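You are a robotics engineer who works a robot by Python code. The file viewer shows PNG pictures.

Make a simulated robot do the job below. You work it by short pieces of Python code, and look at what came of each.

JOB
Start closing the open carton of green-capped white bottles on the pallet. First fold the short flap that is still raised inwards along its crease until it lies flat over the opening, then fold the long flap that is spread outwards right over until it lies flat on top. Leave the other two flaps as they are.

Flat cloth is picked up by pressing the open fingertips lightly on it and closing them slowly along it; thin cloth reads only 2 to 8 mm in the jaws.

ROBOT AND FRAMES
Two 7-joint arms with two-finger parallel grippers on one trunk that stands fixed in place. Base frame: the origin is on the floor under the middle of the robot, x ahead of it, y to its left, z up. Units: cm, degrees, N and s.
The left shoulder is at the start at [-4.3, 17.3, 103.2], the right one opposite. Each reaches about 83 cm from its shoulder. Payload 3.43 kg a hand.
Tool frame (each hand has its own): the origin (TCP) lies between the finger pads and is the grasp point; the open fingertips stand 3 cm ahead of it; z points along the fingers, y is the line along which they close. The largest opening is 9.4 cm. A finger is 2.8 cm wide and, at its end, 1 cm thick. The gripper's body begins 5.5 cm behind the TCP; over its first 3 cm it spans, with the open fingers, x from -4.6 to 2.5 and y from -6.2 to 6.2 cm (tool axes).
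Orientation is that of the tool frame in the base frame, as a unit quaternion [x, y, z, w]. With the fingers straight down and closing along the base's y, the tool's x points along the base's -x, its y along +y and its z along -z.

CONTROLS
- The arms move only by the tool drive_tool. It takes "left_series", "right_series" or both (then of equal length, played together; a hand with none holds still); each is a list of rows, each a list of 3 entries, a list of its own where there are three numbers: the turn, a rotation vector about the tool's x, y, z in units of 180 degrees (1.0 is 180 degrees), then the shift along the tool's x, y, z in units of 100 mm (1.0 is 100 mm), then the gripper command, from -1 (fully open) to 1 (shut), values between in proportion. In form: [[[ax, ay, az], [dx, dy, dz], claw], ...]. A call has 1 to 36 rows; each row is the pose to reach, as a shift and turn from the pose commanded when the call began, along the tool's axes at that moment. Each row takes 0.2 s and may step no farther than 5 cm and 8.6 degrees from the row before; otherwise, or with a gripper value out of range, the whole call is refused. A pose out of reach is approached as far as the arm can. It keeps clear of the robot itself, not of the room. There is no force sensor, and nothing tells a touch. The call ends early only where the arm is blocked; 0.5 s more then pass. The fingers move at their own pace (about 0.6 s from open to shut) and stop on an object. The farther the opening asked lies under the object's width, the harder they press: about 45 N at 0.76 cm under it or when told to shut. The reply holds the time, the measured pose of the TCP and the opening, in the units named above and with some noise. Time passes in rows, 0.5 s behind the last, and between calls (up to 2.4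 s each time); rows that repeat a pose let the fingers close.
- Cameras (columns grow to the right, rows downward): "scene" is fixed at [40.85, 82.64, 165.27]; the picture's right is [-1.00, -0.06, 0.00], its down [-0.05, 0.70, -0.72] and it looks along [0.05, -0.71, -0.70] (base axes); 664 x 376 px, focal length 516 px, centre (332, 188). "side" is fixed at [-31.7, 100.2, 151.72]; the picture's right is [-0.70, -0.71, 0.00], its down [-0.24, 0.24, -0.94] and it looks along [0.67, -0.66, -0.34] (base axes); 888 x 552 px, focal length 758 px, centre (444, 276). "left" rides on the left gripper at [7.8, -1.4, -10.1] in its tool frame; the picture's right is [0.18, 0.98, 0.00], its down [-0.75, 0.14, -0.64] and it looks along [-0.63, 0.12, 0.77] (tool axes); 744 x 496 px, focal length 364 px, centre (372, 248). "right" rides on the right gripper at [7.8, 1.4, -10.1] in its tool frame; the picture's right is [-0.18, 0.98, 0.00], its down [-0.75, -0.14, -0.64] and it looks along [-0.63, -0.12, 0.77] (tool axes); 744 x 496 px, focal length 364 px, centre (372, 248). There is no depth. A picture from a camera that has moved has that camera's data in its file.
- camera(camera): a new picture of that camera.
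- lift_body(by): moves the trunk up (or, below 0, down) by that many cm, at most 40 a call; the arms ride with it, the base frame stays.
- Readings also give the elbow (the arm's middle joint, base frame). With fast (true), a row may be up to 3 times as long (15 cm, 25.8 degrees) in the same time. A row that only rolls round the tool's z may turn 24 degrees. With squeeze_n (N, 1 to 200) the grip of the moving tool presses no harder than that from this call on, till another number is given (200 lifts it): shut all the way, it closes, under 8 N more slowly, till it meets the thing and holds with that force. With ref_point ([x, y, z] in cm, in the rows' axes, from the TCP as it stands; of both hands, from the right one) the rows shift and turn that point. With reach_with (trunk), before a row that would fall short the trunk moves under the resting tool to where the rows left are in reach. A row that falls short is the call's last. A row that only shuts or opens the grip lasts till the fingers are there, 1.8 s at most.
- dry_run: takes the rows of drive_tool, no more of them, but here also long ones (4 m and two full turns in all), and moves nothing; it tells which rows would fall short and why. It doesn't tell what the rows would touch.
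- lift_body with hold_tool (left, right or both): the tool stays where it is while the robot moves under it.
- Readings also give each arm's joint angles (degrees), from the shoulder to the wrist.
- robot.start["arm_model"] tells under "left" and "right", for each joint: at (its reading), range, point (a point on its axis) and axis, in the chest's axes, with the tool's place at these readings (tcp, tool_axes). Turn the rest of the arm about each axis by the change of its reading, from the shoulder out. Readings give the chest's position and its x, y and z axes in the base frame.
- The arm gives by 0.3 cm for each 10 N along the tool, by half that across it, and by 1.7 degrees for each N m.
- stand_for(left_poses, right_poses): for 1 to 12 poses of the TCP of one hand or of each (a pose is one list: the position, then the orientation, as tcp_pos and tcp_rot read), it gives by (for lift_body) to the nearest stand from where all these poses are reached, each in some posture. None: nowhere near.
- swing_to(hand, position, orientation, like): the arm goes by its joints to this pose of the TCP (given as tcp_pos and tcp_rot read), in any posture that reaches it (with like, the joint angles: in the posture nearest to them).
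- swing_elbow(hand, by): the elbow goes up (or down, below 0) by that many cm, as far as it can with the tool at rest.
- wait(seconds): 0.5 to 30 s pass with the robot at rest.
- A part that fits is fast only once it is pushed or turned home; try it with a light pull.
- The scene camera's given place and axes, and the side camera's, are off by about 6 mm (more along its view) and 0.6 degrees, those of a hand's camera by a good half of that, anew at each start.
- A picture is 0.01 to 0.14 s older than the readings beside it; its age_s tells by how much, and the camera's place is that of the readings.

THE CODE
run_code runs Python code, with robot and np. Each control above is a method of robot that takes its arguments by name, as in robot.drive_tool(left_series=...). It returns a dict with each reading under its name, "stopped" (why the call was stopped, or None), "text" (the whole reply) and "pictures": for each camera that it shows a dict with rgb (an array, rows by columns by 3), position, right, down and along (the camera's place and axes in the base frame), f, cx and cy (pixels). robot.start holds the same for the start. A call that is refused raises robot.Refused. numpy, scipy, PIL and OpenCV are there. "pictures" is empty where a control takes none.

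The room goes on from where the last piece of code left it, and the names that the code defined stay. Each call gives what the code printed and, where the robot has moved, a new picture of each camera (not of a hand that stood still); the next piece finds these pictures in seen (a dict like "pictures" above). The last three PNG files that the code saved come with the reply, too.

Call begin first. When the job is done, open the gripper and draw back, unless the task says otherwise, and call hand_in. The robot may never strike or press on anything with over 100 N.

Request:
begin()

```text
The code runs in /workdir/runs/start0.
time_s: 0.0
left_tcp_pos: [21.37, 29.55, 129.42]
left_tcp_rot: [0.0, 1.0, 0.0, 0.0]
left_grip_width: 9.4
left_joint angles: [57.8, -20.2, 40.7, 71.1, -4.1, 111.8, -20.5]
left_elbow: [-3.15, 19.94, 135.48]
right_tcp_pos: [29.74, 1.4, 120.27]
right_tcp_rot: [0.0, 1.0, 0.0, 0.0]
right_grip_width: 9.39
right_joint angles: [-42.5, 18.5, 6.5, 73.4, -20.4, 98.7, 46.5]
right_elbow: [9.02, -18.61, 132.77]
trunk travel left (down, up): [-30.6, 2.9]
chest position: [-7.28, 0.08, 103.59]
chest axes: [[0.9934, 0.0, -0.1149], [0.0, 1.0, 0.0], [0.1149, 0.0, 0.9934]]
at 0 s; pictures: scene, right, left, side
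```

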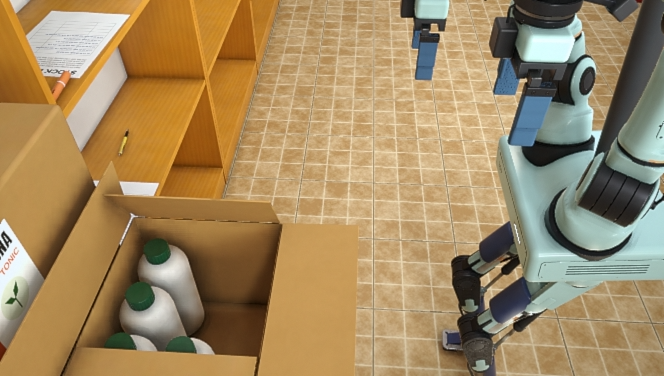

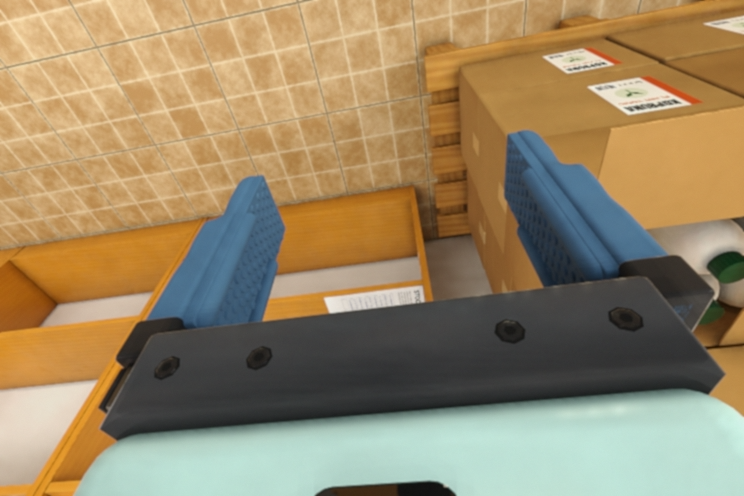

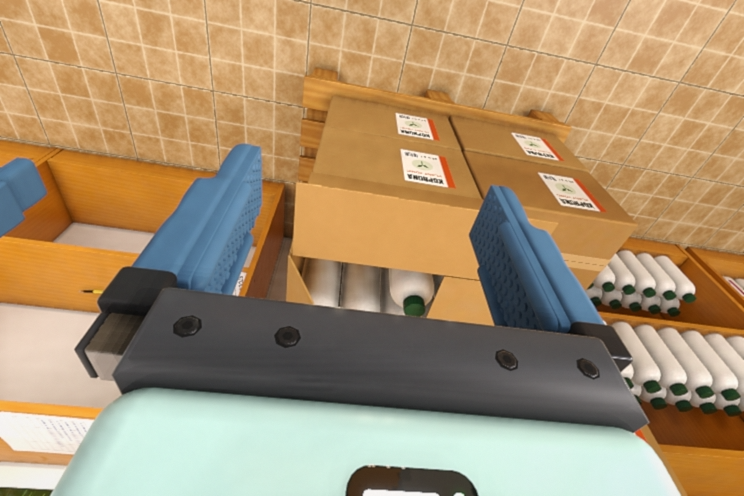

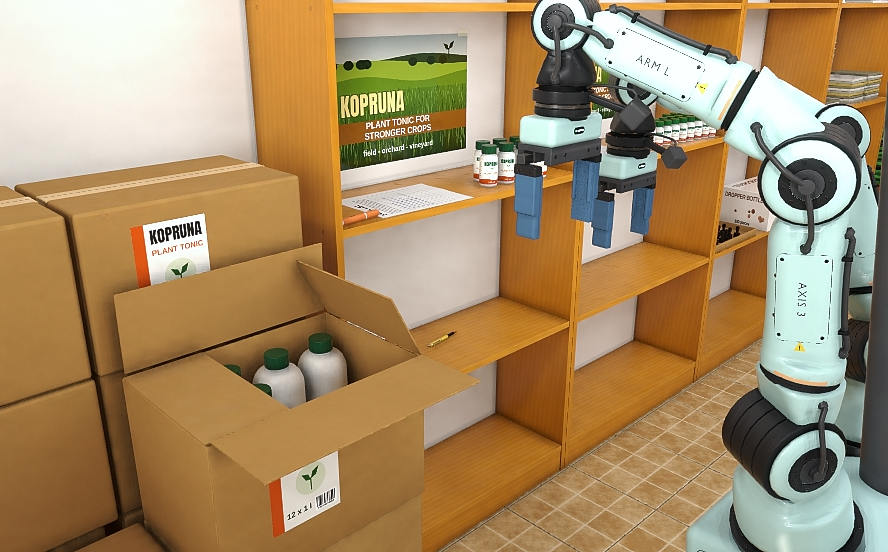

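```python
from PIL import Image
import json
print(robot.start.keys())
print(json.dumps(robot.start['arm_model'],default=str))
P=robot.start['pictures']
for k,v in P.items():
    print(k,{a:b for a,b in v.items() if a!='rgb'})
def crop(pic,box,s,name):
    im=Image.fromarray(pic['rgb']).crop(box)
    im=im.resize((im.width*s,im.height*s),Image.BICUBIC)
    im.save(name)
crop(P['scene'],(0,140,400,376),3,'a.png')
crop(P['side'],(90,220,500,552),3,'b.png')
```

```text
dict_keys(['stopped', 'text', 'time_s', 'left_tcp_pos', 'left_tcp_rot', 'left_grip_width', 'left_joint angles', 'left_elbow', 'right_tcp_pos', 'right_tcp_rot', 'right_grip_width', 'right_joint angles', 'right_elbow', 'trunk travel left (down, up)', 'chest position', 'chest axes', 'pictures', 'arm_model'])
{"left": {"at": [57.75, -20.25, 40.7, 71.09, -4.1, 111.81, -20.52], "range": [[-129.0, 129.0], [-84.0, 118.0], [-147.0, 147.0], [2.0, 147.0], [-164.0, 164.0], [-115.0, 115.0], [-172.0, 172.0]], "point": [[3.0, 11.92, -14.85], [3.0, 17.34, 0.0], [1.21, 17.8, 9.5], [0.35, 20.02, 32.22], [6.48, 22.9, 39.8], [23.09, 29.49, 49.29], [23.9, 29.48, 42.33]], "axis": [[0.0, 0.3429, 0.9394], [-0.8458, 0.5012, -0.183], [0.1847, -0.0467, -0.9817], [-0.3147, 0.9435, -0.1041], [-0.821, -0.3256, -0.469], [-0.348, 0.9366, -0.0411], [-0.1153, 0.0008, 0.9933]], "slides": [false, false, false, false, false, false, false], "tcp": [25.45, 29.47, 28.92], "tool_axes": [[-0.9934, 0.0002, -0.1153], [0.0003, 1.0, -0.0007], [0.1153, -0.0008, -0.9933]]}, "right": {"at": [-42.51, 18.49, 6.51, 73.42, -20.4, 98.68, 46.46], "range": [[-129.0, 129.0], [-84.0, 118.0], [-147.0, 147.0], [2.0, 147.0], [-164.0, 164.0], [-115.0, 115.0], [-172.0, 172.0]], "point": [[3.0, -11.92, -14.85], [3.0, -17.34, 0.0], [5.26, -18.54, 9.33], [12.73, -18.56, 30.92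], [19.17, -12.95, 36.42], [32.51, 1.56, 41.04], [33.32, 1.56, 34.09]], "axis": [[0.0, 0.3429, -0.9394], [-0.6758, 0.6924, 0.2528], [0.2337, -0.1239, 0.9644], [-0.7506, 0.6074, 0.26], [0.659, 0.7167, 0.2283], [-0.7202, 0.6888, -0.0834], [0.1151, 0.0001, -0.9934]], "slides": [false, false, false, false, false, false, false], "tcp": [34.87, 1.56, 20.68], "tool_axes": [[-0.9934, 0.0, -0.1151], [-0.0001, 1.0, 0.0001], [0.1151, 0.0001, -0.9934]]}}
scene {'position': array([ 40.85,  82.64, 165.27]), 'right': array([-0.9979, -0.0648,  0.    ]), 'down': array([-0.0452,  0.6962, -0.7165]), 'along': array([ 0.0464, -0.715 , -0.6976]), 'f': 516.5, 'cx': 332.0, 'cy': 188.0, 'age_s': 0.073}
right {'position': array([ 22.05,   3.06, 130.18]), 'right': array([0.1839, 0.9829, 0.    ]), 'down': array([ 0.7544, -0.1412,  0.6411]), 'along': array([ 0.6302, -0.1179, -0.7674]), 'f': 363.5, 'cx': 372.0, 'cy': 248.0, 'age_s': 0.046}
left {'position': array([ 13.56,  28.05, 139.31]), 'right': array([-1.831e-01,  9.831e-01, -7.000e-04]), 'down': array([0.7525, 0.1406, 0.6433]), 'along': array([ 0.6326,  0.1173, -0.7656]), 'f': 363.5, 'cx': 372.0, 'cy': 248.0, 'age_s': 0.037}
side {'position': array([-31.7 , 100.2 , 151.72]), 'right': array([-0.7009, -0.7133,  0.    ]), 'down': array([-0.2424,  0.2381, -0.9405]), 'along': array([ 0.6709, -0.6592, -0.3398]), 'f': 758.3, 'cx': 444.0, 'cy': 276.0, 'age_s': 0.07}
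at 0 s; pictures: a.png, b.png
```

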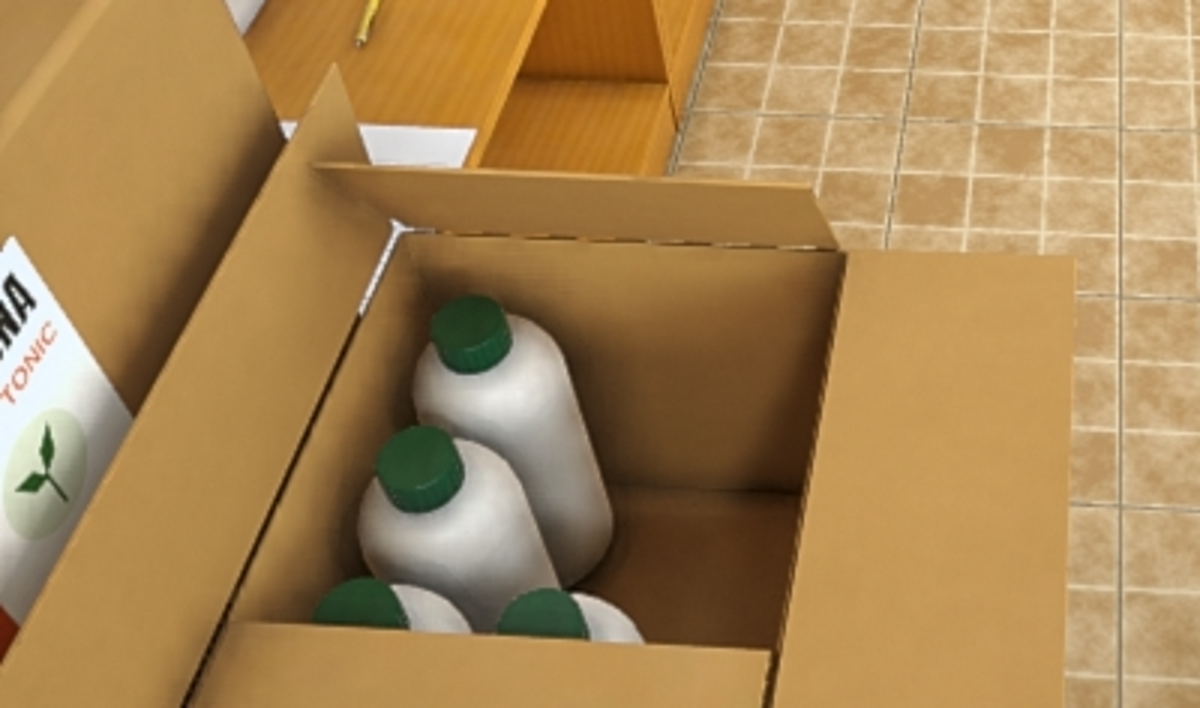

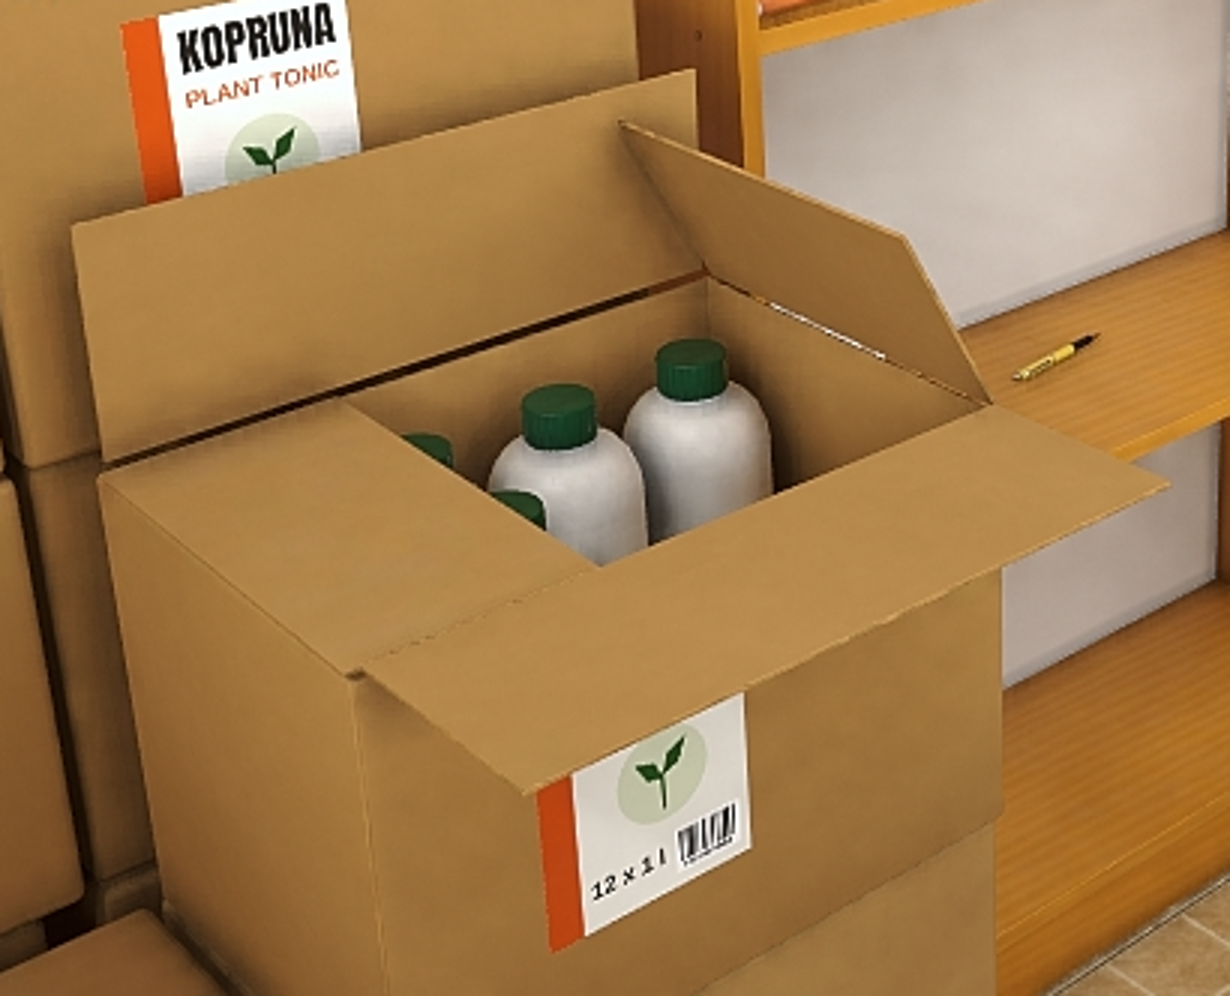

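```python
def ray(pic,u,v):
    d=pic['along']+pic['right']*(u-pic['cx'])/pic['f']+pic['down']*(v-pic['cy'])/pic['f']
    return np.array(pic['position'],float),d/np.linalg.norm(d)
def tri(*obs):
    A=np.zeros((3,3));b=np.zeros(3);rs=[]
    for pic,u,v in obs:
        o,d=ray(pic,u,v);M=np.eye(3)-np.outer(d,d);A+=M;b+=M@o;rs.append((o,M))
    p=np.linalg.solve(A,b)
    return p,[round(float(np.linalg.norm(M@(p-o))),2) for o,M in rs]
def proj(pic,p):
    q=np.array(p,float)-pic['position'];z=q@pic['along']
    return np.array([pic['cx']+pic['f']*(q@pic['right'])/z,pic['cy']+pic['f']*(q@pic['down'])/z])
def onplane(pic,u,v,ax,val):
    o,d=ray(pic,u,v);return o+d*(val-o[ax])/d[ax]
np.set_printoptions(precision=2,suppress=True)
sc=lambda u,v:(P['scene'],u/3,140+v/3)
sd=lambda u,v:(P['side'],90+u/3,220+v/3)
pts={'A':((313,166),(620,122)),'B':((810,187),(905,236)),'C':((840,250),(988,404)),'D':((400,228),(707,272)),'E':((1075,257),(1170,484)),'F':((335,63),(695,70)),'G':((771,652),(602,567)),'H':((232,622),(343,400))}
W={}
for k,(a,b) in pts.items():
    W[k],e=tri(sc(*a),sd(*b));print(k,W[k],e,proj(P['left'],W[k]),proj(P['right'],W[k]))
for n,uv in {'near left corner':(355,675),'far left corner':(100,475),'long flap left outer':(527,795)}.items():
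    print(n,onplane(*sd(*uv),2,W['C'][2]))
crop(P['left'],(260,140,620,340),3,'a.png')
crop(P['right'],(500,60,744,400),3,'b.png')
```

```text
A [ 80.53  27.48 107.43] [0.1, 0.1] [302.25 410.4 ] [617.63 432.32]
B [ 54.17  27.36 107.42] [0.14, 0.14] [313.2  320.27] [682.79 312.75]
C [54.32 21.28 95.56] [0.27, 0.27] [284.43 257.78] [565.62 244.55]
D [81.36 21.09 95.53] [0.18, 0.18] [279.55 353.18] [540.28 365.44]
E [40.23 21.26 95.83] [0.33, 0.33] [287.08 182.78] [588.34 137.16]
F [ 81.07  21.41 109.29] [0.1, 0.1] [266.32 419.09] [577.61 451.15]
G [54.1  47.22 95.54] [0.25, 0.25] [439.78 277.85] [803.  210.7]
H [80.86 47.01 95.21] [0.07, 0.07] [401.36 363.39] [706.39 345.45]
near left corner [53.63 60.9  95.56]
far left corner [80.76 61.04 95.56]
long flap left outer [40.39 60.28 95.56]
at 0 s; pictures: a.png, b.png
```

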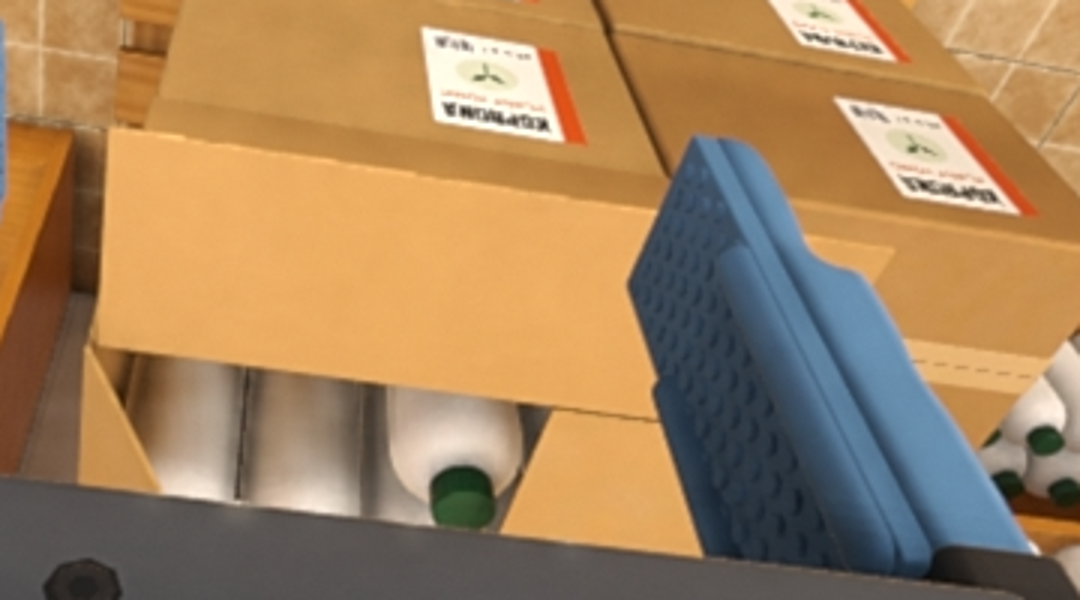

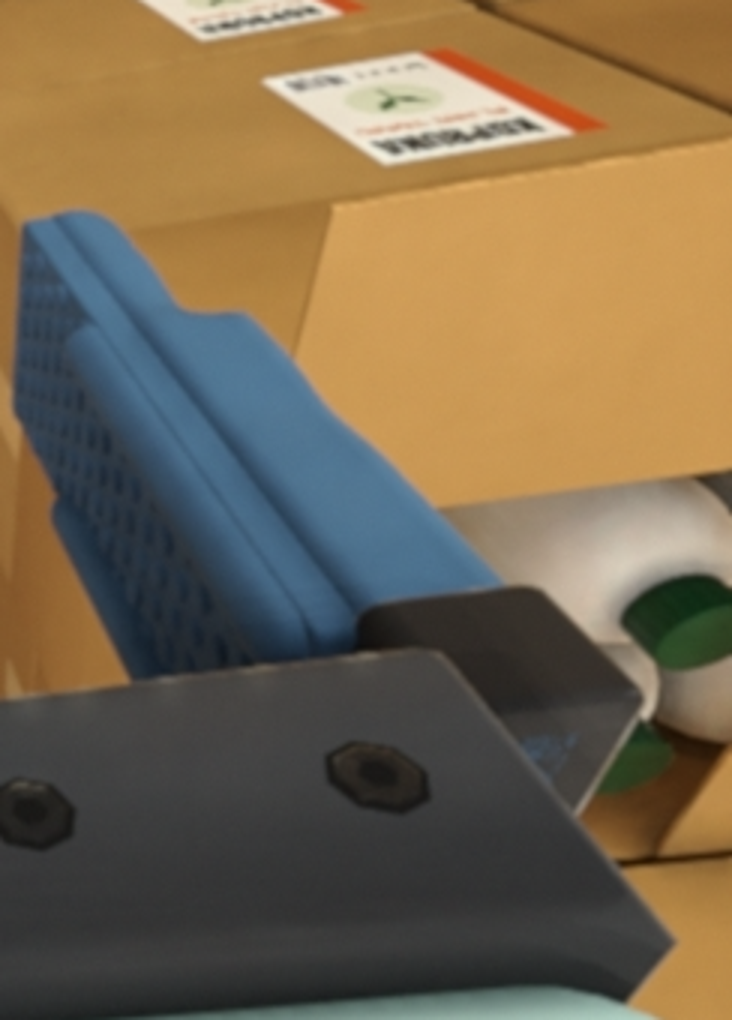

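```python
from scipy.spatial.transform import Rotation as Rot, Slerp
from scipy.optimize import least_squares
lf=lambda u,v:(P['left'],260+u/3,140+v/3)
rt=lambda u,v:(P['right'],500+u/3,60+v/3)
print('E hands',tri(lf(110,128),rt(333,207)))
print('E all',tri(lf(110,128),rt(333,207),sc(1075,257),sd(1170,484)))
print('C',tri(lf(97,343),sc(840,250),sd(988,404)), onplane(*lf(97,343),2,95.5))
print('G',tri(lf(553,408),sc(771,652),sd(602,567)), onplane(*lf(553,408),2,95.5))
print('long left outer',tri(lf(893,250),sd(527,795)),onplane(*lf(893,250),2,95.5))
print('cap1',tri(sc(470,320),sd(691,350)),'cap2',tri(sc(418,455),sd(558,397)))
def ori(pitch,yaw=0,roll=0):
    # pitch: degrees below horizontal of tool z; yaw about base z; roll about tool z (0: camera under / towards the robot)
    p=np.radians(pitch)
    z=np.array([np.cos(p),0,-np.sin(p)]);y=np.array([0,1,0.]);x=np.cross(y,z)
    return Rot.from_euler('z',yaw,degrees=True)*Rot.from_matrix(np.c_[x,y,z])*Rot.from_euler('z',roll,degrees=True)
def tip2tcp(tip,R): return np.array(tip,float)-3*R.apply([0,0,1])
def pose(tip,R): return [float(a) for a in tip2tcp(tip,R)]+[float(a) for a in R.as_quat()]
for pit in (45,55,65,75):
  for x in (60,64,68):
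    R=ori(pit,10)
    r=robot.stand_for(left_poses=[pose((x,23,110),R),pose((x,33,94),R)])
    print(pit,x,r['text'])
```

```text
E hands (array([39.29, 22.67, 96.87]), [0.05, 0.05])
E all (array([39.58, 22.47, 96.72]), [0.2, 0.37, 0.86, 0.42])
C (array([53.73, 22.09, 95.92]), [0.67, 0.74, 0.08]) [53.4  22.49 95.5 ]
G (array([53.71, 47.56, 95.8 ]), [0.39, 0.5, 0.16]) [53.57 47.85 95.5 ]
long left outer (array([39.66, 60.65, 96.08]), [0.04, 0.04]) [39.97 61.05 95.5 ]
cap1 (array([75.87, 26.38, 93.51]), [0.24, 0.24]) cap2 (array([75.78, 35.96, 93.55]), [0.26, 0.26])
45 60 by: 0.0
45 64 by: 0.0
45 68 by: None
55 60 by: 0.0
55 64 by: None
55 68 by: None
65 60 by: None
65 64 by: None
65 68 by: None
75 60 by: None
75 64 by: None
75 68 by: None
at 0 s; pictures: scene, side
```

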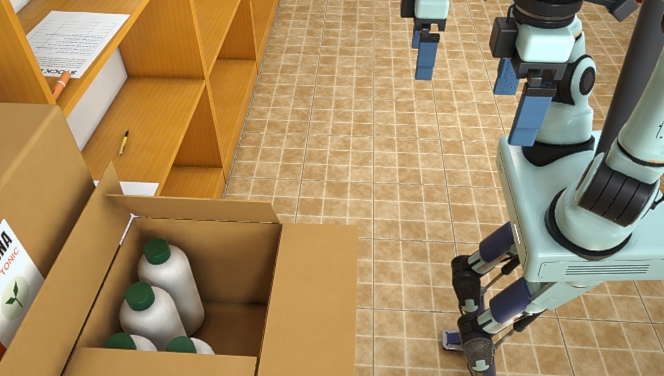

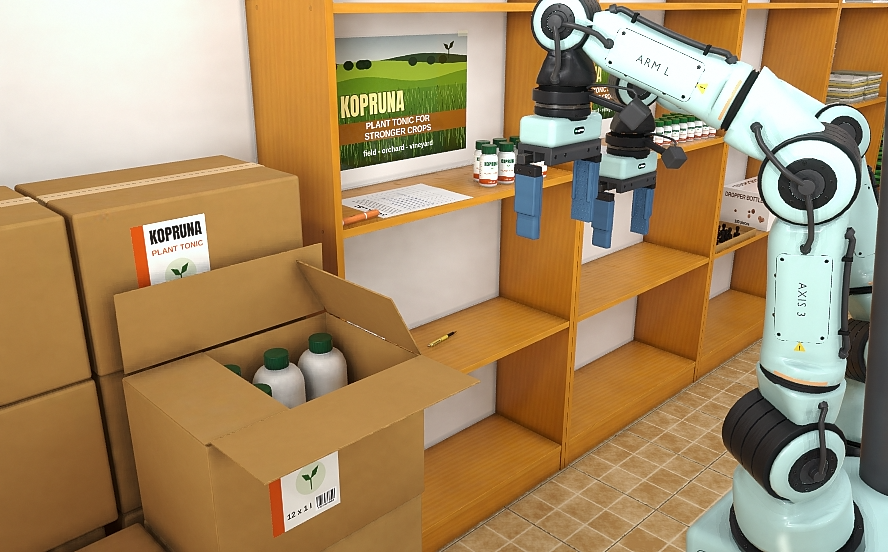

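```python
print('pen',tri((P['scene'],120,156),(P['side'],428,346)))
print('floor shelf',onplane(P['side'],570,465,2,0),onplane(P['scene'],225,195,2,0),onplane(P['scene'],275,30,2,0))
print('shelf corner',tri((P['scene'],205,78),(P['side'],570,320)))
class Hand: pass
L=Hand()
def sync(r,h='left'):
    L.p=np.array(r[h+'_tcp_pos'],float);L.R=Rot.from_quat(r[h+'_tcp_rot'])
sync(robot.start);L.g=-1
def rows_for(poses,g=None):
    out=[]
    for p,R in poses:
        rv=(L.R.inv()*R).as_rotvec()/np.pi
        sh=L.R.inv().apply(np.array(p)-L.p)/10
        out.append([[float(a) for a in rv],[float(a) for a in sh],float(L.g if g is None else g)])
    return out
def interp(p0,R0,p1,R1,ds=3.0,da=6.0):
    ang=np.degrees((R0.inv()*R1).magnitude());d=np.linalg.norm(np.array(p1)-p0)
    n=max(1,int(np.ceil(max(d/ds,ang/da))))
    s=Slerp([0,1],Rot.concatenate([R0,R1]))
    return [(np.array(p0)+(np.array(p1)-p0)*t,s(t)) for t in np.arange(1,n+1)/n]
for roll in (0,90,-90,135,-135,179,-179):
    R1=ori(90,0,roll/2);R2=ori(90,0,roll);R=ori(48,15,roll)
    ps=[(L.p,R1),(L.p,R2),(tip2tcp((58,22,116),R),R),(tip2tcp((62,24,107),R),R),(tip2tcp((62,33,95),R),R)]
    r=robot.dry_run(left_series=rows_for(ps))
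    print(roll,r['text'])
crop(P['side'],(480,0,720,260),4,'a.png')
```

```text
pen (array([117.94, -40.22,  55.5 ]), [0.05, 0.05])
floor shelf [ 98.83 -89.61   0.  ] [ 99.85 -79.09   0.  ] [  99.7  -235.46    0.  ]
shelf corner (array([102.24, -89.49,  54.16]), [0.35, 0.35])
0 every row is in reach
90 every row is in reach
-90 every row is in reach
135 every row is in reach
-135 every row is in reach
179 left hand would fall short: row 2 (row 2: joint 6, 7 at its end (1 is at the shoulder); short by 0.1 cm and 8.0 degrees; another posture of the arm reaches the last pose; with reach_with the robot looks for a place from which the rows are in reach)
-179 left hand would fall short: row 3, 4, 5 (row 3: joint 6 at its end (1 is at the shoulder); short by 30.6 cm and 280.0 degrees; another posture of the arm reaches the last pose; with reach_with the robot looks for a place from which the rows are in reach)
at 0 s; pictures: scene, side, a.png
```

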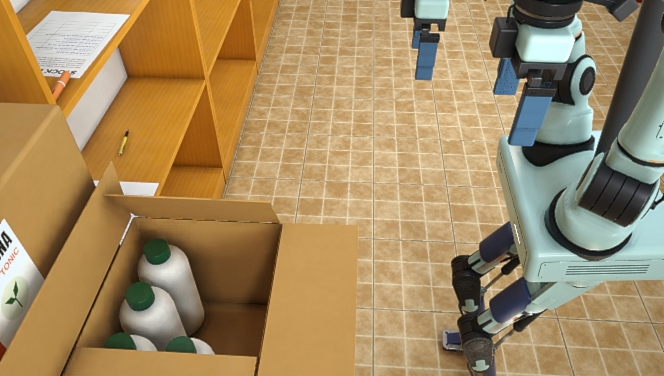

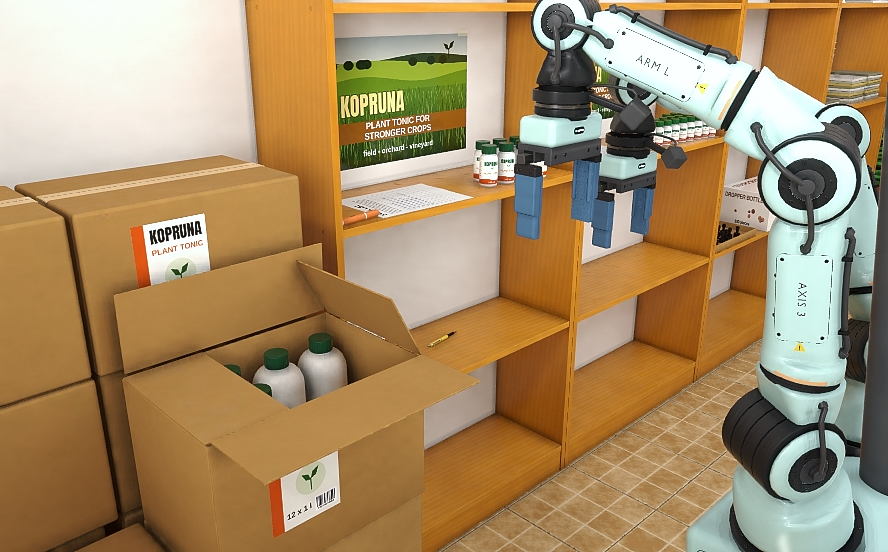

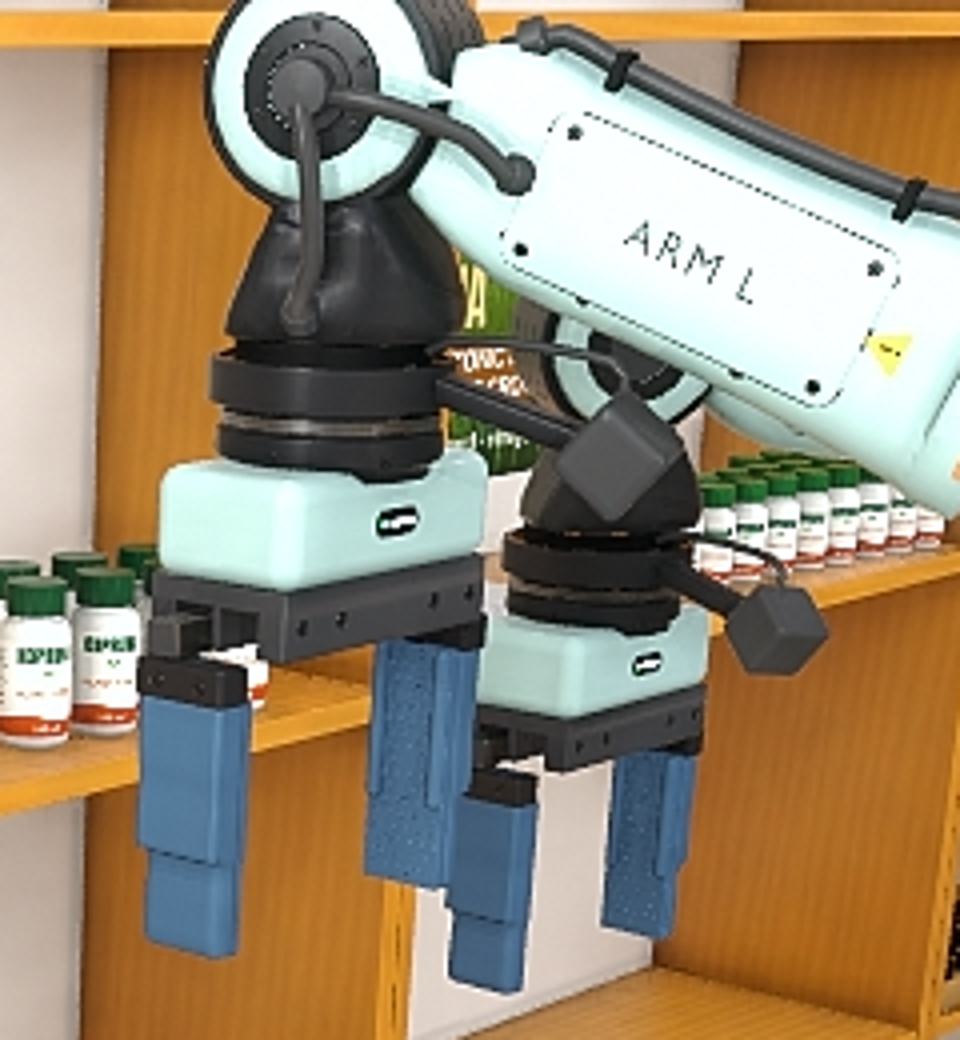

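```python
def show(r):
    print({k:r[k] for k in r if k in('stopped','time_s','left_tcp_pos','left_tcp_rot','left_grip_width','left_joint angles','left_elbow','right_tcp_pos','chest position')})
    R=Rot.from_quat(r['left_tcp_rot']);print(' tip',np.array(r['left_tcp_pos'])+3*R.apply([0,0,1]),' err',np.array(r['left_tcp_pos'])-L.p, round(np.degrees((R.inv()*L.R).magnitude()),2))
def play(poses,g=None,**kw):
    if g is not None: L.g=g
    r=None
    for i in range(0,len(poses),36):
        ch=poses[i:i+36]
        r=robot.drive_tool(left_series=rows_for(ch),**kw)
        L.p,L.R=np.array(ch[-1][0],float),ch[-1][1]
        if r['stopped']:
            print('STOPPED',r['text']);sync(r);break
    show(r);return r
def path(wps,ds=3.0,da=6.0):
    p,R=L.p,L.R;out=[]
    for tip,R1 in wps:
        p1=tip2tcp(tip,R1);out+=interp(p,R,p1,R1,ds,da);p,R=p1,R1
    return out
r=robot.drive_tool(right_series=[[[0,0,0],[0,-0.25*i,0],-1] for i in range(1,6)])
print(r['text'])
wps=[((50,22,118),ori(45,10)),((58,21,113),ori(40,10))]
ps=path(wps)
print(len(ps),robot.dry_run(left_series=rows_for(ps))['text'])
r=play(ps,g=1)
```

```text
time_s: 1.5
left_tcp_pos: [21.36, 29.53, 129.43]
left_tcp_rot: [0.0, 1.0, -0.001, 0.0]
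left_grip_width: 9.4
left_joint angles: [57.8, -20.2, 40.7, 71.1, -4.1, 111.8, -20.5]
left_elbow: [-3.15, 19.94, 135.48]
right_tcp_pos: [29.65, -11.04, 120.13]
right_tcp_rot: [0.0, 1.0, 0.001, 0.0]
right_grip_width: 9.39
right_joint angles: [-32.6, 4.3, 1.7, 83.8, -20.5, 97.2, 31.4]
right_elbow: [4.22, -25.16, 133.41]
right joints allow a turn about the tool's z of: [140.0, -200.0]
trunk travel left (down, up): [-30.6, 2.9]
chest position: [-7.28, 0.07, 103.59]
chest axes: [[0.9934, 0.0, -0.1149], [0.0, 1.0, 0.0001], [0.1149, -0.0001, 0.9934]]
14 every row is in reach
{'stopped': None, 'time_s': 4.9, 'left_tcp_pos': [55.72, 20.44, 115.03], 'left_tcp_rot': [-0.081, 0.902, 0.036, 0.422], 'left_grip_width': 0.01, 'left_joint angles': [121.6, -28.8, 113.1, 83.2, 0.2, 26.4, 9.0], 'left_elbow': [10.54, 14.94, 131.92], 'right_tcp_pos': [29.63, -11.03, 120.14], 'chest position': [-7.31, 0.09, 103.57]}
 tip [ 57.99  20.84 113.11]  err [-0.02 -0.16  0.1 ] 0.29
at 5 s; pictures: scene, right, left, side
```

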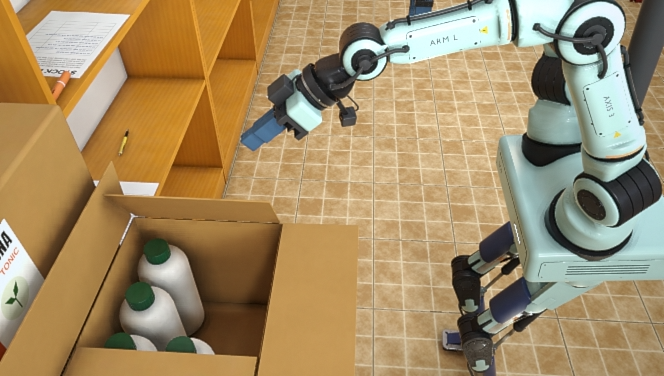

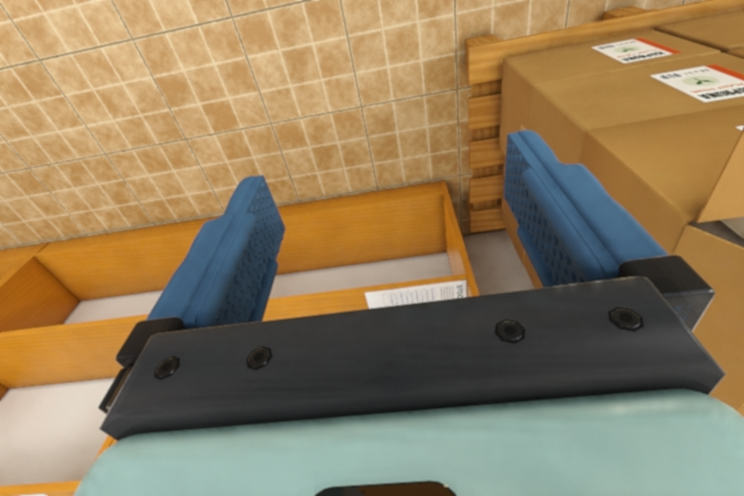

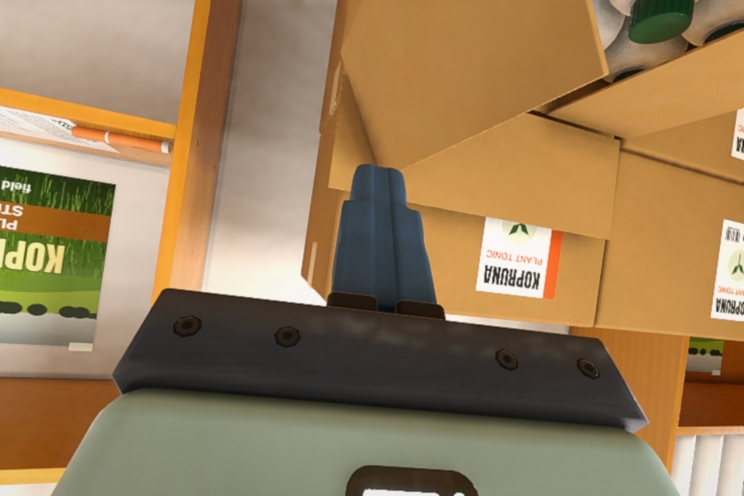

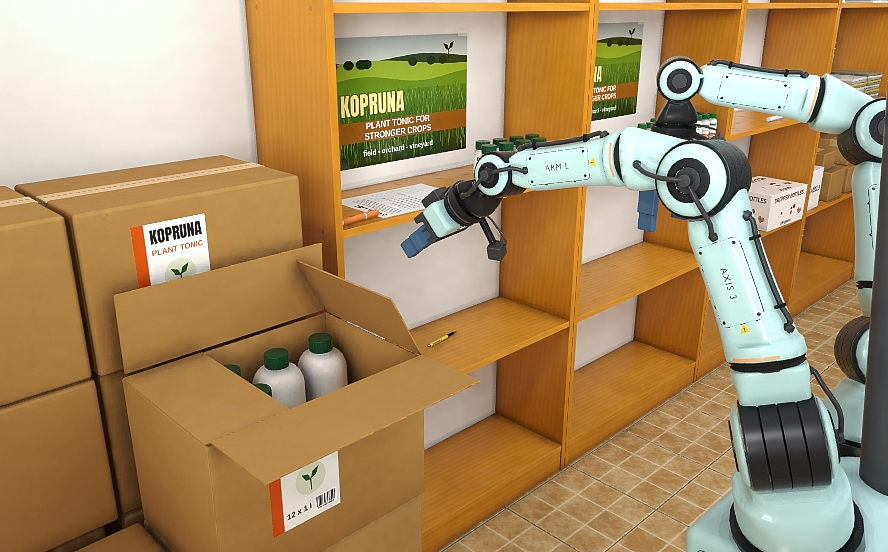

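```python
S1=dict(seen)
tip=np.array(r['left_tcp_pos'])+3*Rot.from_quat(r['left_tcp_rot']).apply([0,0,1])
print(proj(S1['scene'],tip),proj(S1['side'],tip),proj(S1['left'],tip))
for k in 'ABCDFH': print(k,proj(S1['left'],W[k]))
print('B',tri((S1['left'],608,73),sc(810,187),sd(905,236)))
print('F',tri((S1['left'],329,187),sc(335,63),sd(695,70)))
print('far flap left top',tri((S1['left'],610,239),sd(73,225)))
print('far left hinge',tri((S1['left'],620,139),sd(103,465)))
crop(S1['scene'],(220,90,320,170),8,'a.png');crop(S1['side'],(380,200,480,280),8,'b.png')
```

```text
[248.87 147.22] [406.24 249.92] [372.94 193.68]
A [377.71 175.73]
B [592.76  62.44]
C [ 495.98 -346.62]
D [333.82  51.39]
F [317.86 182.66]
H [540.46 109.78]
B (array([ 53.92,  27.74, 107.74]), [0.12, 0.22, 0.23])
F (array([ 80.33,  22.23, 109.75]), [0.28, 0.39, 0.26])
far flap left top (array([ 80.56,  60.47, 109.45]), [0.18, 0.18])
far left hinge (array([81.24, 60.62, 95.71]), [0.1, 0.1])
at 5 s; pictures: a.png, b.png
```

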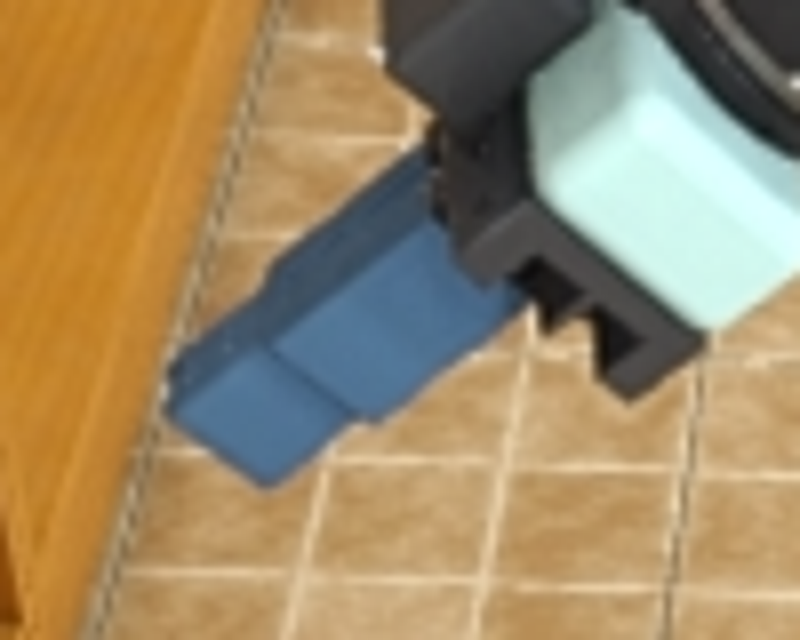

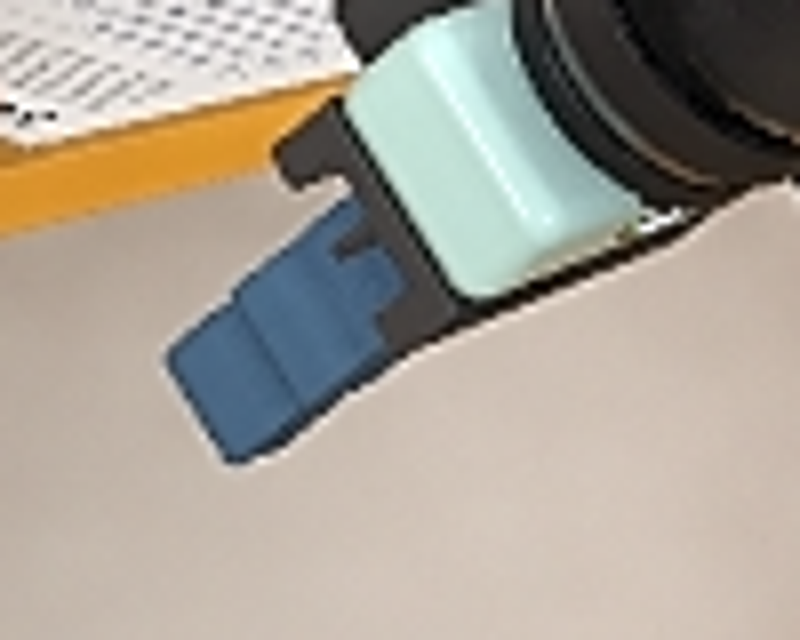

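```python
HY,HZ=22.1,95.8
def sf(phi,r=10.5,x=60.5):
    a=np.radians(phi);t=np.clip((63-phi)/63,0,1)
    d=1.4-0.4*t
    R=ori(40+14*t,10+3*t)
    return (x,HY+r*np.cos(a)-d*np.sin(a),HZ+r*np.sin(a)+d*np.cos(a)),R
wps=[sf(p) for p in list(range(78,14,-3))]
ps=path(wps,ds=1.5,da=3)
full=path([sf(p) for p in list(range(78,-10,-3))],ds=1.5,da=3)
print(len(ps),len(full),robot.dry_run(left_series=rows_for(full[:36]))['text'])
r=play(ps)
```

```text
26 34 left hand would fall short: row 12, 13, 14, 15, 16, 17, 18, 19, 20, 21, 22, 23, 24, 25, 26, 27, 28, 29, 30, 31, 32, 33, 34 (row 12: joint 1 at its end (1 is at the shoulder); short by 0.7 cm and 1.0 degrees; another posture of the arm reaches the last pose; with reach_with the robot looks for a place from which the rows are in reach)
{'stopped': None, 'time_s': 7.8, 'left_tcp_pos': [58.23, 25.54, 107.68], 'left_tcp_rot': [-0.081, 0.905, 0.035, 0.417], 'left_grip_width': 0.01, 'left_joint angles': [129.5, -51.2, 91.5, 84.4, 72.4, 33.4, -45.4], 'left_elbow': [17.15, 7.75, 125.69], 'right_tcp_pos': [29.65, -11.04, 120.13], 'chest position': [-7.27, 0.07, 103.61]}
 tip [ 60.48  25.93 105.73]  err [-0.41 -6.01  5.78] 10.35
at 8 s; pictures: scene, left, side
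```

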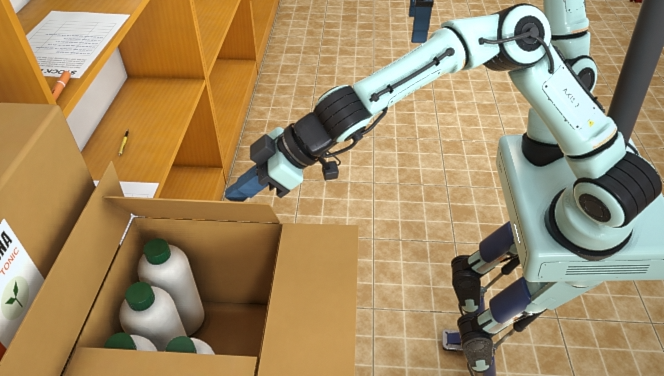

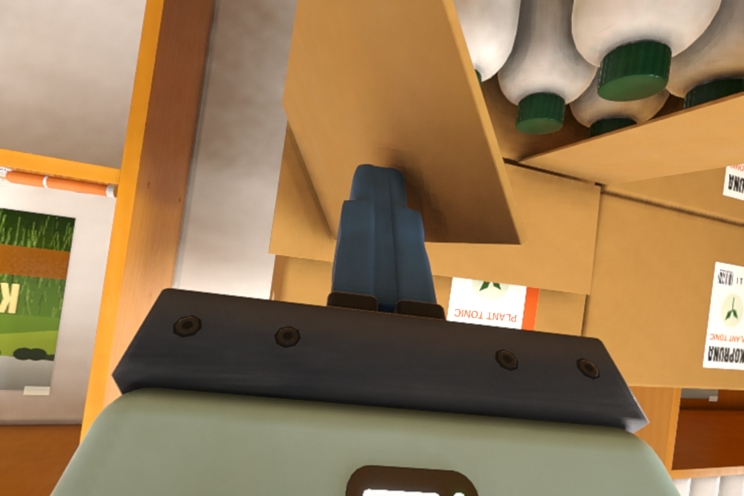

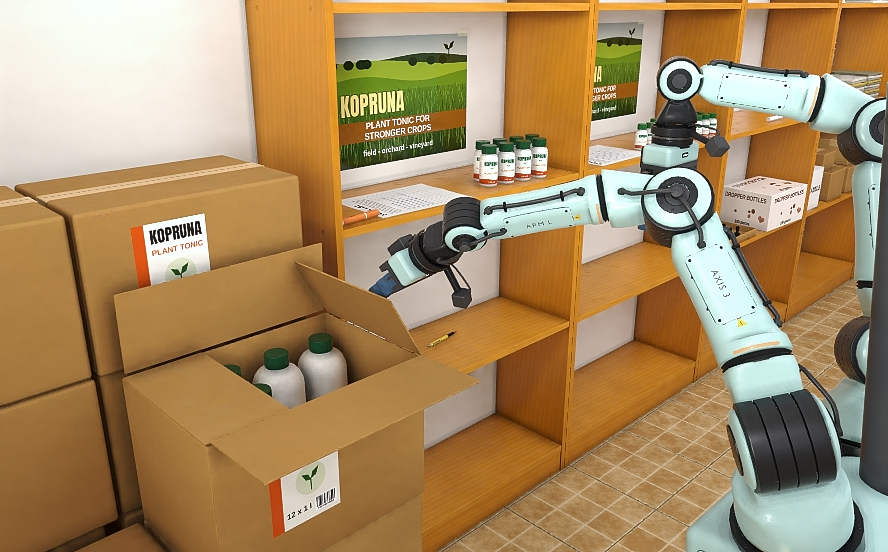

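```python
print(r['text']);sync(r)
M=robot.start['arm_model']['left']
q0=np.array(M['at']);PT=np.array(M['point']);AX=np.array(M['axis']);AX/=np.linalg.norm(AX,axis=1)[:,None];RG=np.array(M['range'])
CH=np.array(r['chest position']);CA=np.array(r['chest axes']).T
TA=Rot.from_matrix(np.array(M['tool_axes']).T)
def fk(q):
    R=Rot.identity();t=np.zeros(3);pts=[]
    for i in range(7):
        pts.append(CH+CA@(R.apply(PT[i])+t))
        Ri=Rot.from_rotvec(AX[i]*np.radians(q[i]-q0[i]))
        t=t+R.apply(PT[i]-Ri.apply(PT[i]));R=R*Ri
    return CH+CA@(R.apply(M['tcp'])+t),Rot.from_matrix(CA)*R*TA,np.array(pts)
p,R,pts_=fk(r['left_joint angles']);print(p,R.as_quat(),pts_[3])
def ik(p,R,qi,w=0.003):
    def f(q):
        a,b,_=fk(q);return np.r_[a-p,np.degrees((R.inv()*b).as_rotvec())*0.5,(q-qi)*w]
    s=least_squares(f,np.clip(qi,RG[:,0]+1,RG[:,1]-1),bounds=(RG[:,0],RG[:,1]))
    return s.x,np.linalg.norm(s.fun[:6])
rng=np.random.default_rng(0)
tp,R=sf(80);p=tip2tcp(np.array(tp)+[0,-1,3],R)
sols=[]
for i in range(30):
    q,e=ik(p,R,rng.uniform(RG[:,0],RG[:,1])*0.8)
    if e<0.3: sols.append(q)
for q in sorted(sols,key=lambda q:q[0]): print(q.round(0),fk(q)[2][3])
```

```text
time_s: 7.8
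left_tcp_pos: [58.23, 25.54, 107.68]
left_tcp_rot: [-0.081, 0.905, 0.035, 0.417]
left_grip_width: 0.01
left_joint angles: [129.5, -51.2, 91.5, 84.4, 72.4, 33.4, -45.4]
left_elbow: [17.15, 7.75, 125.69]
left hand out of reach, approached as far as the arm can: row 12 (row 12: joint 1 at its end (1 is at the shoulder); short by 0.7 cm and 1.0 degrees)
right_tcp_pos: [29.65, -11.04, 120.13]
right_tcp_rot: [0.0, 1.0, 0.0, 0.0]
right_grip_width: 9.39
right_joint angles: [-32.6, 4.4, 1.7, 83.9, -20.5, 97.2, 31.5]
right_elbow: [4.23, -25.25, 133.58]
left joints allow a turn about the tool's z of: [120.0, -220.0]
trunk travel left (down, up): [-30.6, 2.9]
chest position: [-7.27, 0.07, 103.61]
chest axes: [[0.9934, 0.0, -0.1147], [0.0, 1.0, 0.0001], [0.1147, -0.0001, 0.9934]]
[ 58.26  25.58 107.77] [-0.08  0.9   0.04  0.42] [ 17.19   8.18 125.76]
[-56.  54. -94.  81.  67.  37. -34.] [ 15.8    5.43 125.75]
[-51.  35. -65.  81.  14.  23.  -2.] [ 13.69  13.77 130.03]
[-41.  27. -45.  81. -20.  23.  24.] [ 13.4   18.2  130.45]
[-31.  24. -29.  81. -38.  26.  36.] [ 13.45  20.9  130.2 ]
[-27.  23. -23.  81. -43.  28.  40.] [ 13.51  21.74 130.04]
[-16.  22.  -7.  81. -54.  31.  46.] [ 13.71  23.76 129.5 ]
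[  -9.   22.    2.   82.  121.  -33. -131.] [ 13.86  24.83 129.11]
[ -7.  22.   4.  81. -60.  34.  49.] [ 13.92  25.17 128.97]
[ -6.  22.   6.  81. -61.  34.  50.] [ 13.94  25.33 128.9 ]
[ -6.  22.   7.  82. -61.  34.  50.] [ 13.96  25.43 128.86]
[  4.  23.  20.  81. -68.  38.  53.] [ 14.27  26.95 128.1 ]
[ 10.  24.  29.  81. -72.  41.  54.] [ 14.55  28.05 127.44]
[  11.   24.   30.   81.  107.  -41. -126.] [ 14.6   28.26 127.3 ]
[ 19.  27.  43.  81. -79.  45.  56.] [ 15.11  29.83 126.11]
[ 22.  28.  47.  81. -82.  47.  57.] [ 15.34  30.45 125.56]
[ 24.  29.  52.  81. -84.  49.  57.] [ 15.62  31.1  124.91]
[ 25.  30.  53.  81. -85.  50.  57.] [ 15.7   31.27 124.74]
[  28.   32.   59.   81.   92.  -53. -123.] [ 16.13  32.13 123.73]
[  34.   42.   77.   81.   80.  -64. -124.] [ 17.93  34.45 119.64]
[124. -47.  95.  81.  52.  30. -27.] [ 14.81   8.14 127.79]
at 8 s; pictures: none, as the robot has not moved
```

```python
ps=path([((58,22,113),ori(40,10)),((38,28,126),ori(55,10))])
d=robot.dry_run(left_series=rows_for(ps));print(d['text'])
if 'every row' in d['text']:
    r=play(ps)
    qa=np.array(r['left_joint angles'])
    for tipg,Rg in (((38,30,126),ori(55,10)),((45,30,124),ori(45,10))):
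        qb,e=ik(tip2tcp(tipg,Rg),Rg,np.array([25,25,45,90,-70,50,50.]));print(qb,e)
        for t in np.linspace(0,1,9):
            p,R,pp=fk(qa+(qb-qa)*t);print('  ',p,pp[3],pp[5])
```

```text
every row is in reach
{'stopped': None, 'time_s': 10.6, 'left_tcp_pos': [36.13, 27.74, 128.2], 'left_tcp_rot': [-0.081, 0.949, 0.027, 0.303], 'left_grip_width': 0.01, 'left_joint angles': [95.6, -42.4, 45.3, 82.0, 42.1, 77.0, -32.7], 'left_elbow': [3.59, 7.63, 133.03], 'right_tcp_pos': [29.62, -11.01, 120.11], 'chest position': [-7.3, 0.08, 103.59]}
 tip [ 37.84  28.04 125.76]  err [-0.18  0.04 -0.26] 0.49
[ 16.18 -11.06  22.37  80.08 -22.82  70.25   9.99] 0.002987347628621236
   [ 36.32  27.68 128.29] [  3.65   7.78 133.21] [ 24.67  25.57 145.03]
   [ 34.08  27.9  129.97] [  0.34   9.58 134.41] [ 22.25  25.98 146.62]
   [ 32.35  28.58 130.96] [ -2.38  11.92 135.18] [ 20.46  26.86 147.58]
   [ 31.29  29.48 131.32] [ -4.38  14.62 135.59] [ 19.43  27.96 147.98]
   [ 30.98  30.38 131.18] [ -5.6   17.47 135.68] [ 19.21  28.99 147.92]
   [ 31.4   31.05 130.67] [ -6.03  20.27 135.53] [ 19.78  29.7  147.51]
   [ 32.52  31.27 129.95] [ -5.7   22.82 135.22] [ 21.02  29.83 146.87]
   [ 34.2   30.86 129.16] [ -4.7   24.94 134.82] [ 22.74  29.2  146.08]
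   [ 36.31  29.7  128.46] [ -3.18  26.49 134.39] [ 24.73  27.66 145.26]
[ 22.29  -6.53  27.83  84.38 -27.96  52.21  14.72] 0.003499432569657843
   [ 36.32  27.68 128.29] [  3.65   7.78 133.21] [ 24.67  25.57 145.03]
   [ 34.59  28.94 129.55] [  0.63   9.88 134.43] [ 22.65  26.56 146.05]
   [ 33.54  30.39 130.12] [ -1.76  12.44 135.22] [ 21.39  27.82 146.43]
   [ 33.29  31.8  130.11] [ -3.43  15.28 135.63] [ 20.95  29.09 146.26]
   [ 33.88  32.9  129.64] [ -4.31  18.2  135.7 ] [ 21.34  30.1  145.62]
   [ 35.27  33.45 128.87] [ -4.4   21.01 135.51] [ 22.49  30.59 144.64]
   [ 37.36  33.21 127.93] [ -3.74  23.5  135.13] [ 24.23  30.36 143.42]
   [ 39.99  31.99 126.98] [ -2.43  25.51 134.63] [ 26.36  29.23 142.05]
   [ 42.91  29.63 126.12] [ -0.61  26.89 134.07] [ 28.64  27.12 140.63]
at 11 s; pictures: scene, left, side
```

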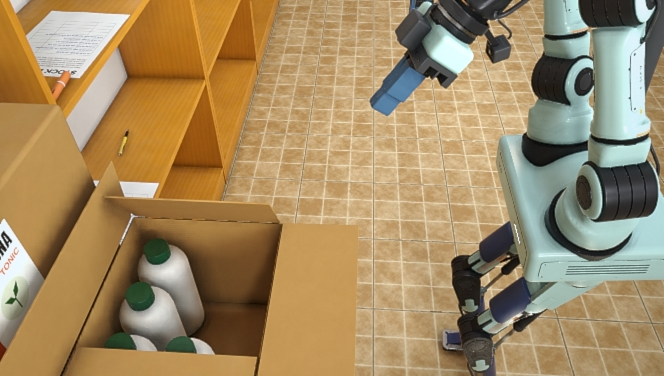

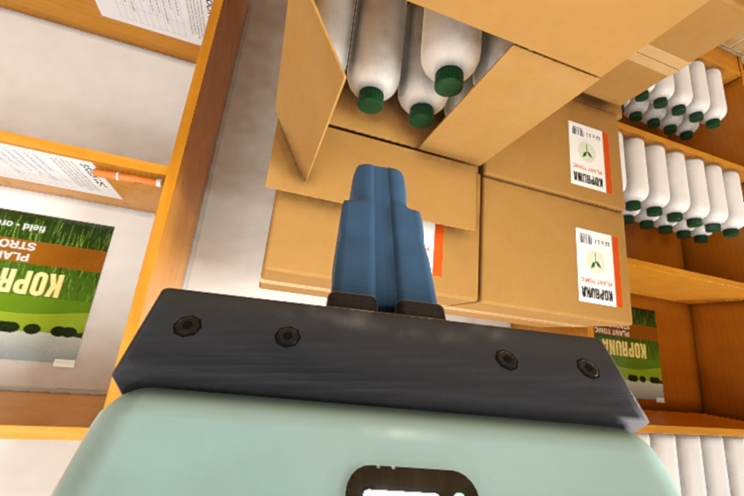

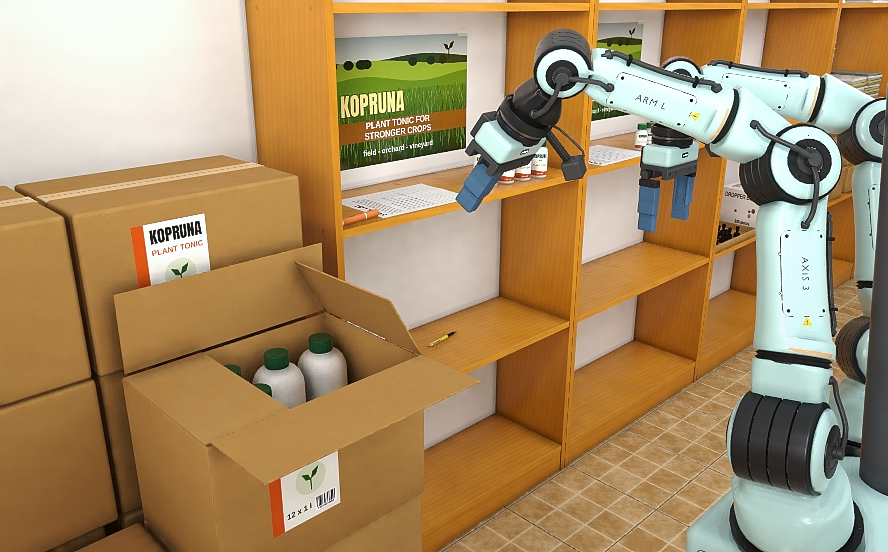

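```python
tipg,Rg=(51,26,119),ori(45,10)
best=None
for q1 in (20,30,40):
    qb,e=ik(tip2tcp(tipg,Rg),Rg,np.array([q1,35,80,88,-90,65,50.]));print(qb,e,fk(qb)[2][3])
qa=np.array(r['left_joint angles'])
for t in np.linspace(0,1,9):
    p,R,pp=fk(qa+(qb-qa)*t);print('  ',p,pp[3],pp[5])
pp=pose(tipg,Rg)
r=robot.swing_to(hand='left',position=pp[:3],orientation=pp[3:],like=[float(a) for a in qb]);sync(r);show(r)
full=path([((58,21,113),ori(40,10))]+[sf(p) for p in list(range(78,-10,-6))],ds=5,da=8)
print(len(full),robot.dry_run(left_series=rows_for(full[:36]))['text'])
```

```text
[ 53.51  29.45  98.43  83.71 -81.16  74.04  44.62] 0.0017876681639536404 [ 10.26  36.8  124.83]
[ 53.73  28.68  97.7   83.71 -80.24  73.21  44.48] 0.001432544431538039 [ 10.05  36.64 125.1 ]
[ 53.92  28.    97.05  83.71 -79.44  72.49  44.35] 0.001076363272883269 [  9.87  36.5  125.35]
   [ 36.32  27.68 128.29] [  3.65   7.78 133.21] [ 24.67  25.57 145.03]
   [ 35.24  29.31 125.08] [  2.24  12.01 134.58] [ 26.12  27.84 143.39]
   [ 34.86  30.41 122.38] [  1.42  16.41 135.18] [ 27.83  29.04 141.6 ]
   [ 35.37  31.08 120.29] [  1.26  20.79 135.05] [ 29.6   29.25 139.89]
   [ 36.86  31.28 118.87] [  1.78  24.97 134.22] [ 31.22  28.65 138.41]
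   [ 39.27  30.86 118.18] [  2.97  28.78 132.77] [ 32.57  27.48 137.26]
   [ 42.33  29.71 118.29] [  4.78  32.06 130.75] [ 33.57  26.01 136.46]
   [ 45.68  27.89 119.28] [  7.12  34.67 128.25] [ 34.23  24.48 135.95]
   [ 48.91  25.63 121.12] [  9.87  36.5  125.35] [ 34.64  23.12 135.63]
{'stopped': None, 'time_s': 13.9, 'left_tcp_pos': [48.96, 25.63, 121.16], 'left_tcp_rot': [-0.079, 0.921, 0.033, 0.38], 'left_grip_width': 0.01, 'left_joint angles': [52.9, 29.9, 98.6, 83.0, -81.4, 74.8, 44.0], 'left_elbow': [10.53, 36.8, 124.97], 'right_tcp_pos': [29.63, -11.01, 120.13], 'chest position': [-7.3, 0.08, 103.56]}
 tip [ 51.04  25.99 119.03]  err [0. 0. 0.] 0.0
19 every row is in reach
at 14 s; pictures: scene, left, side
```

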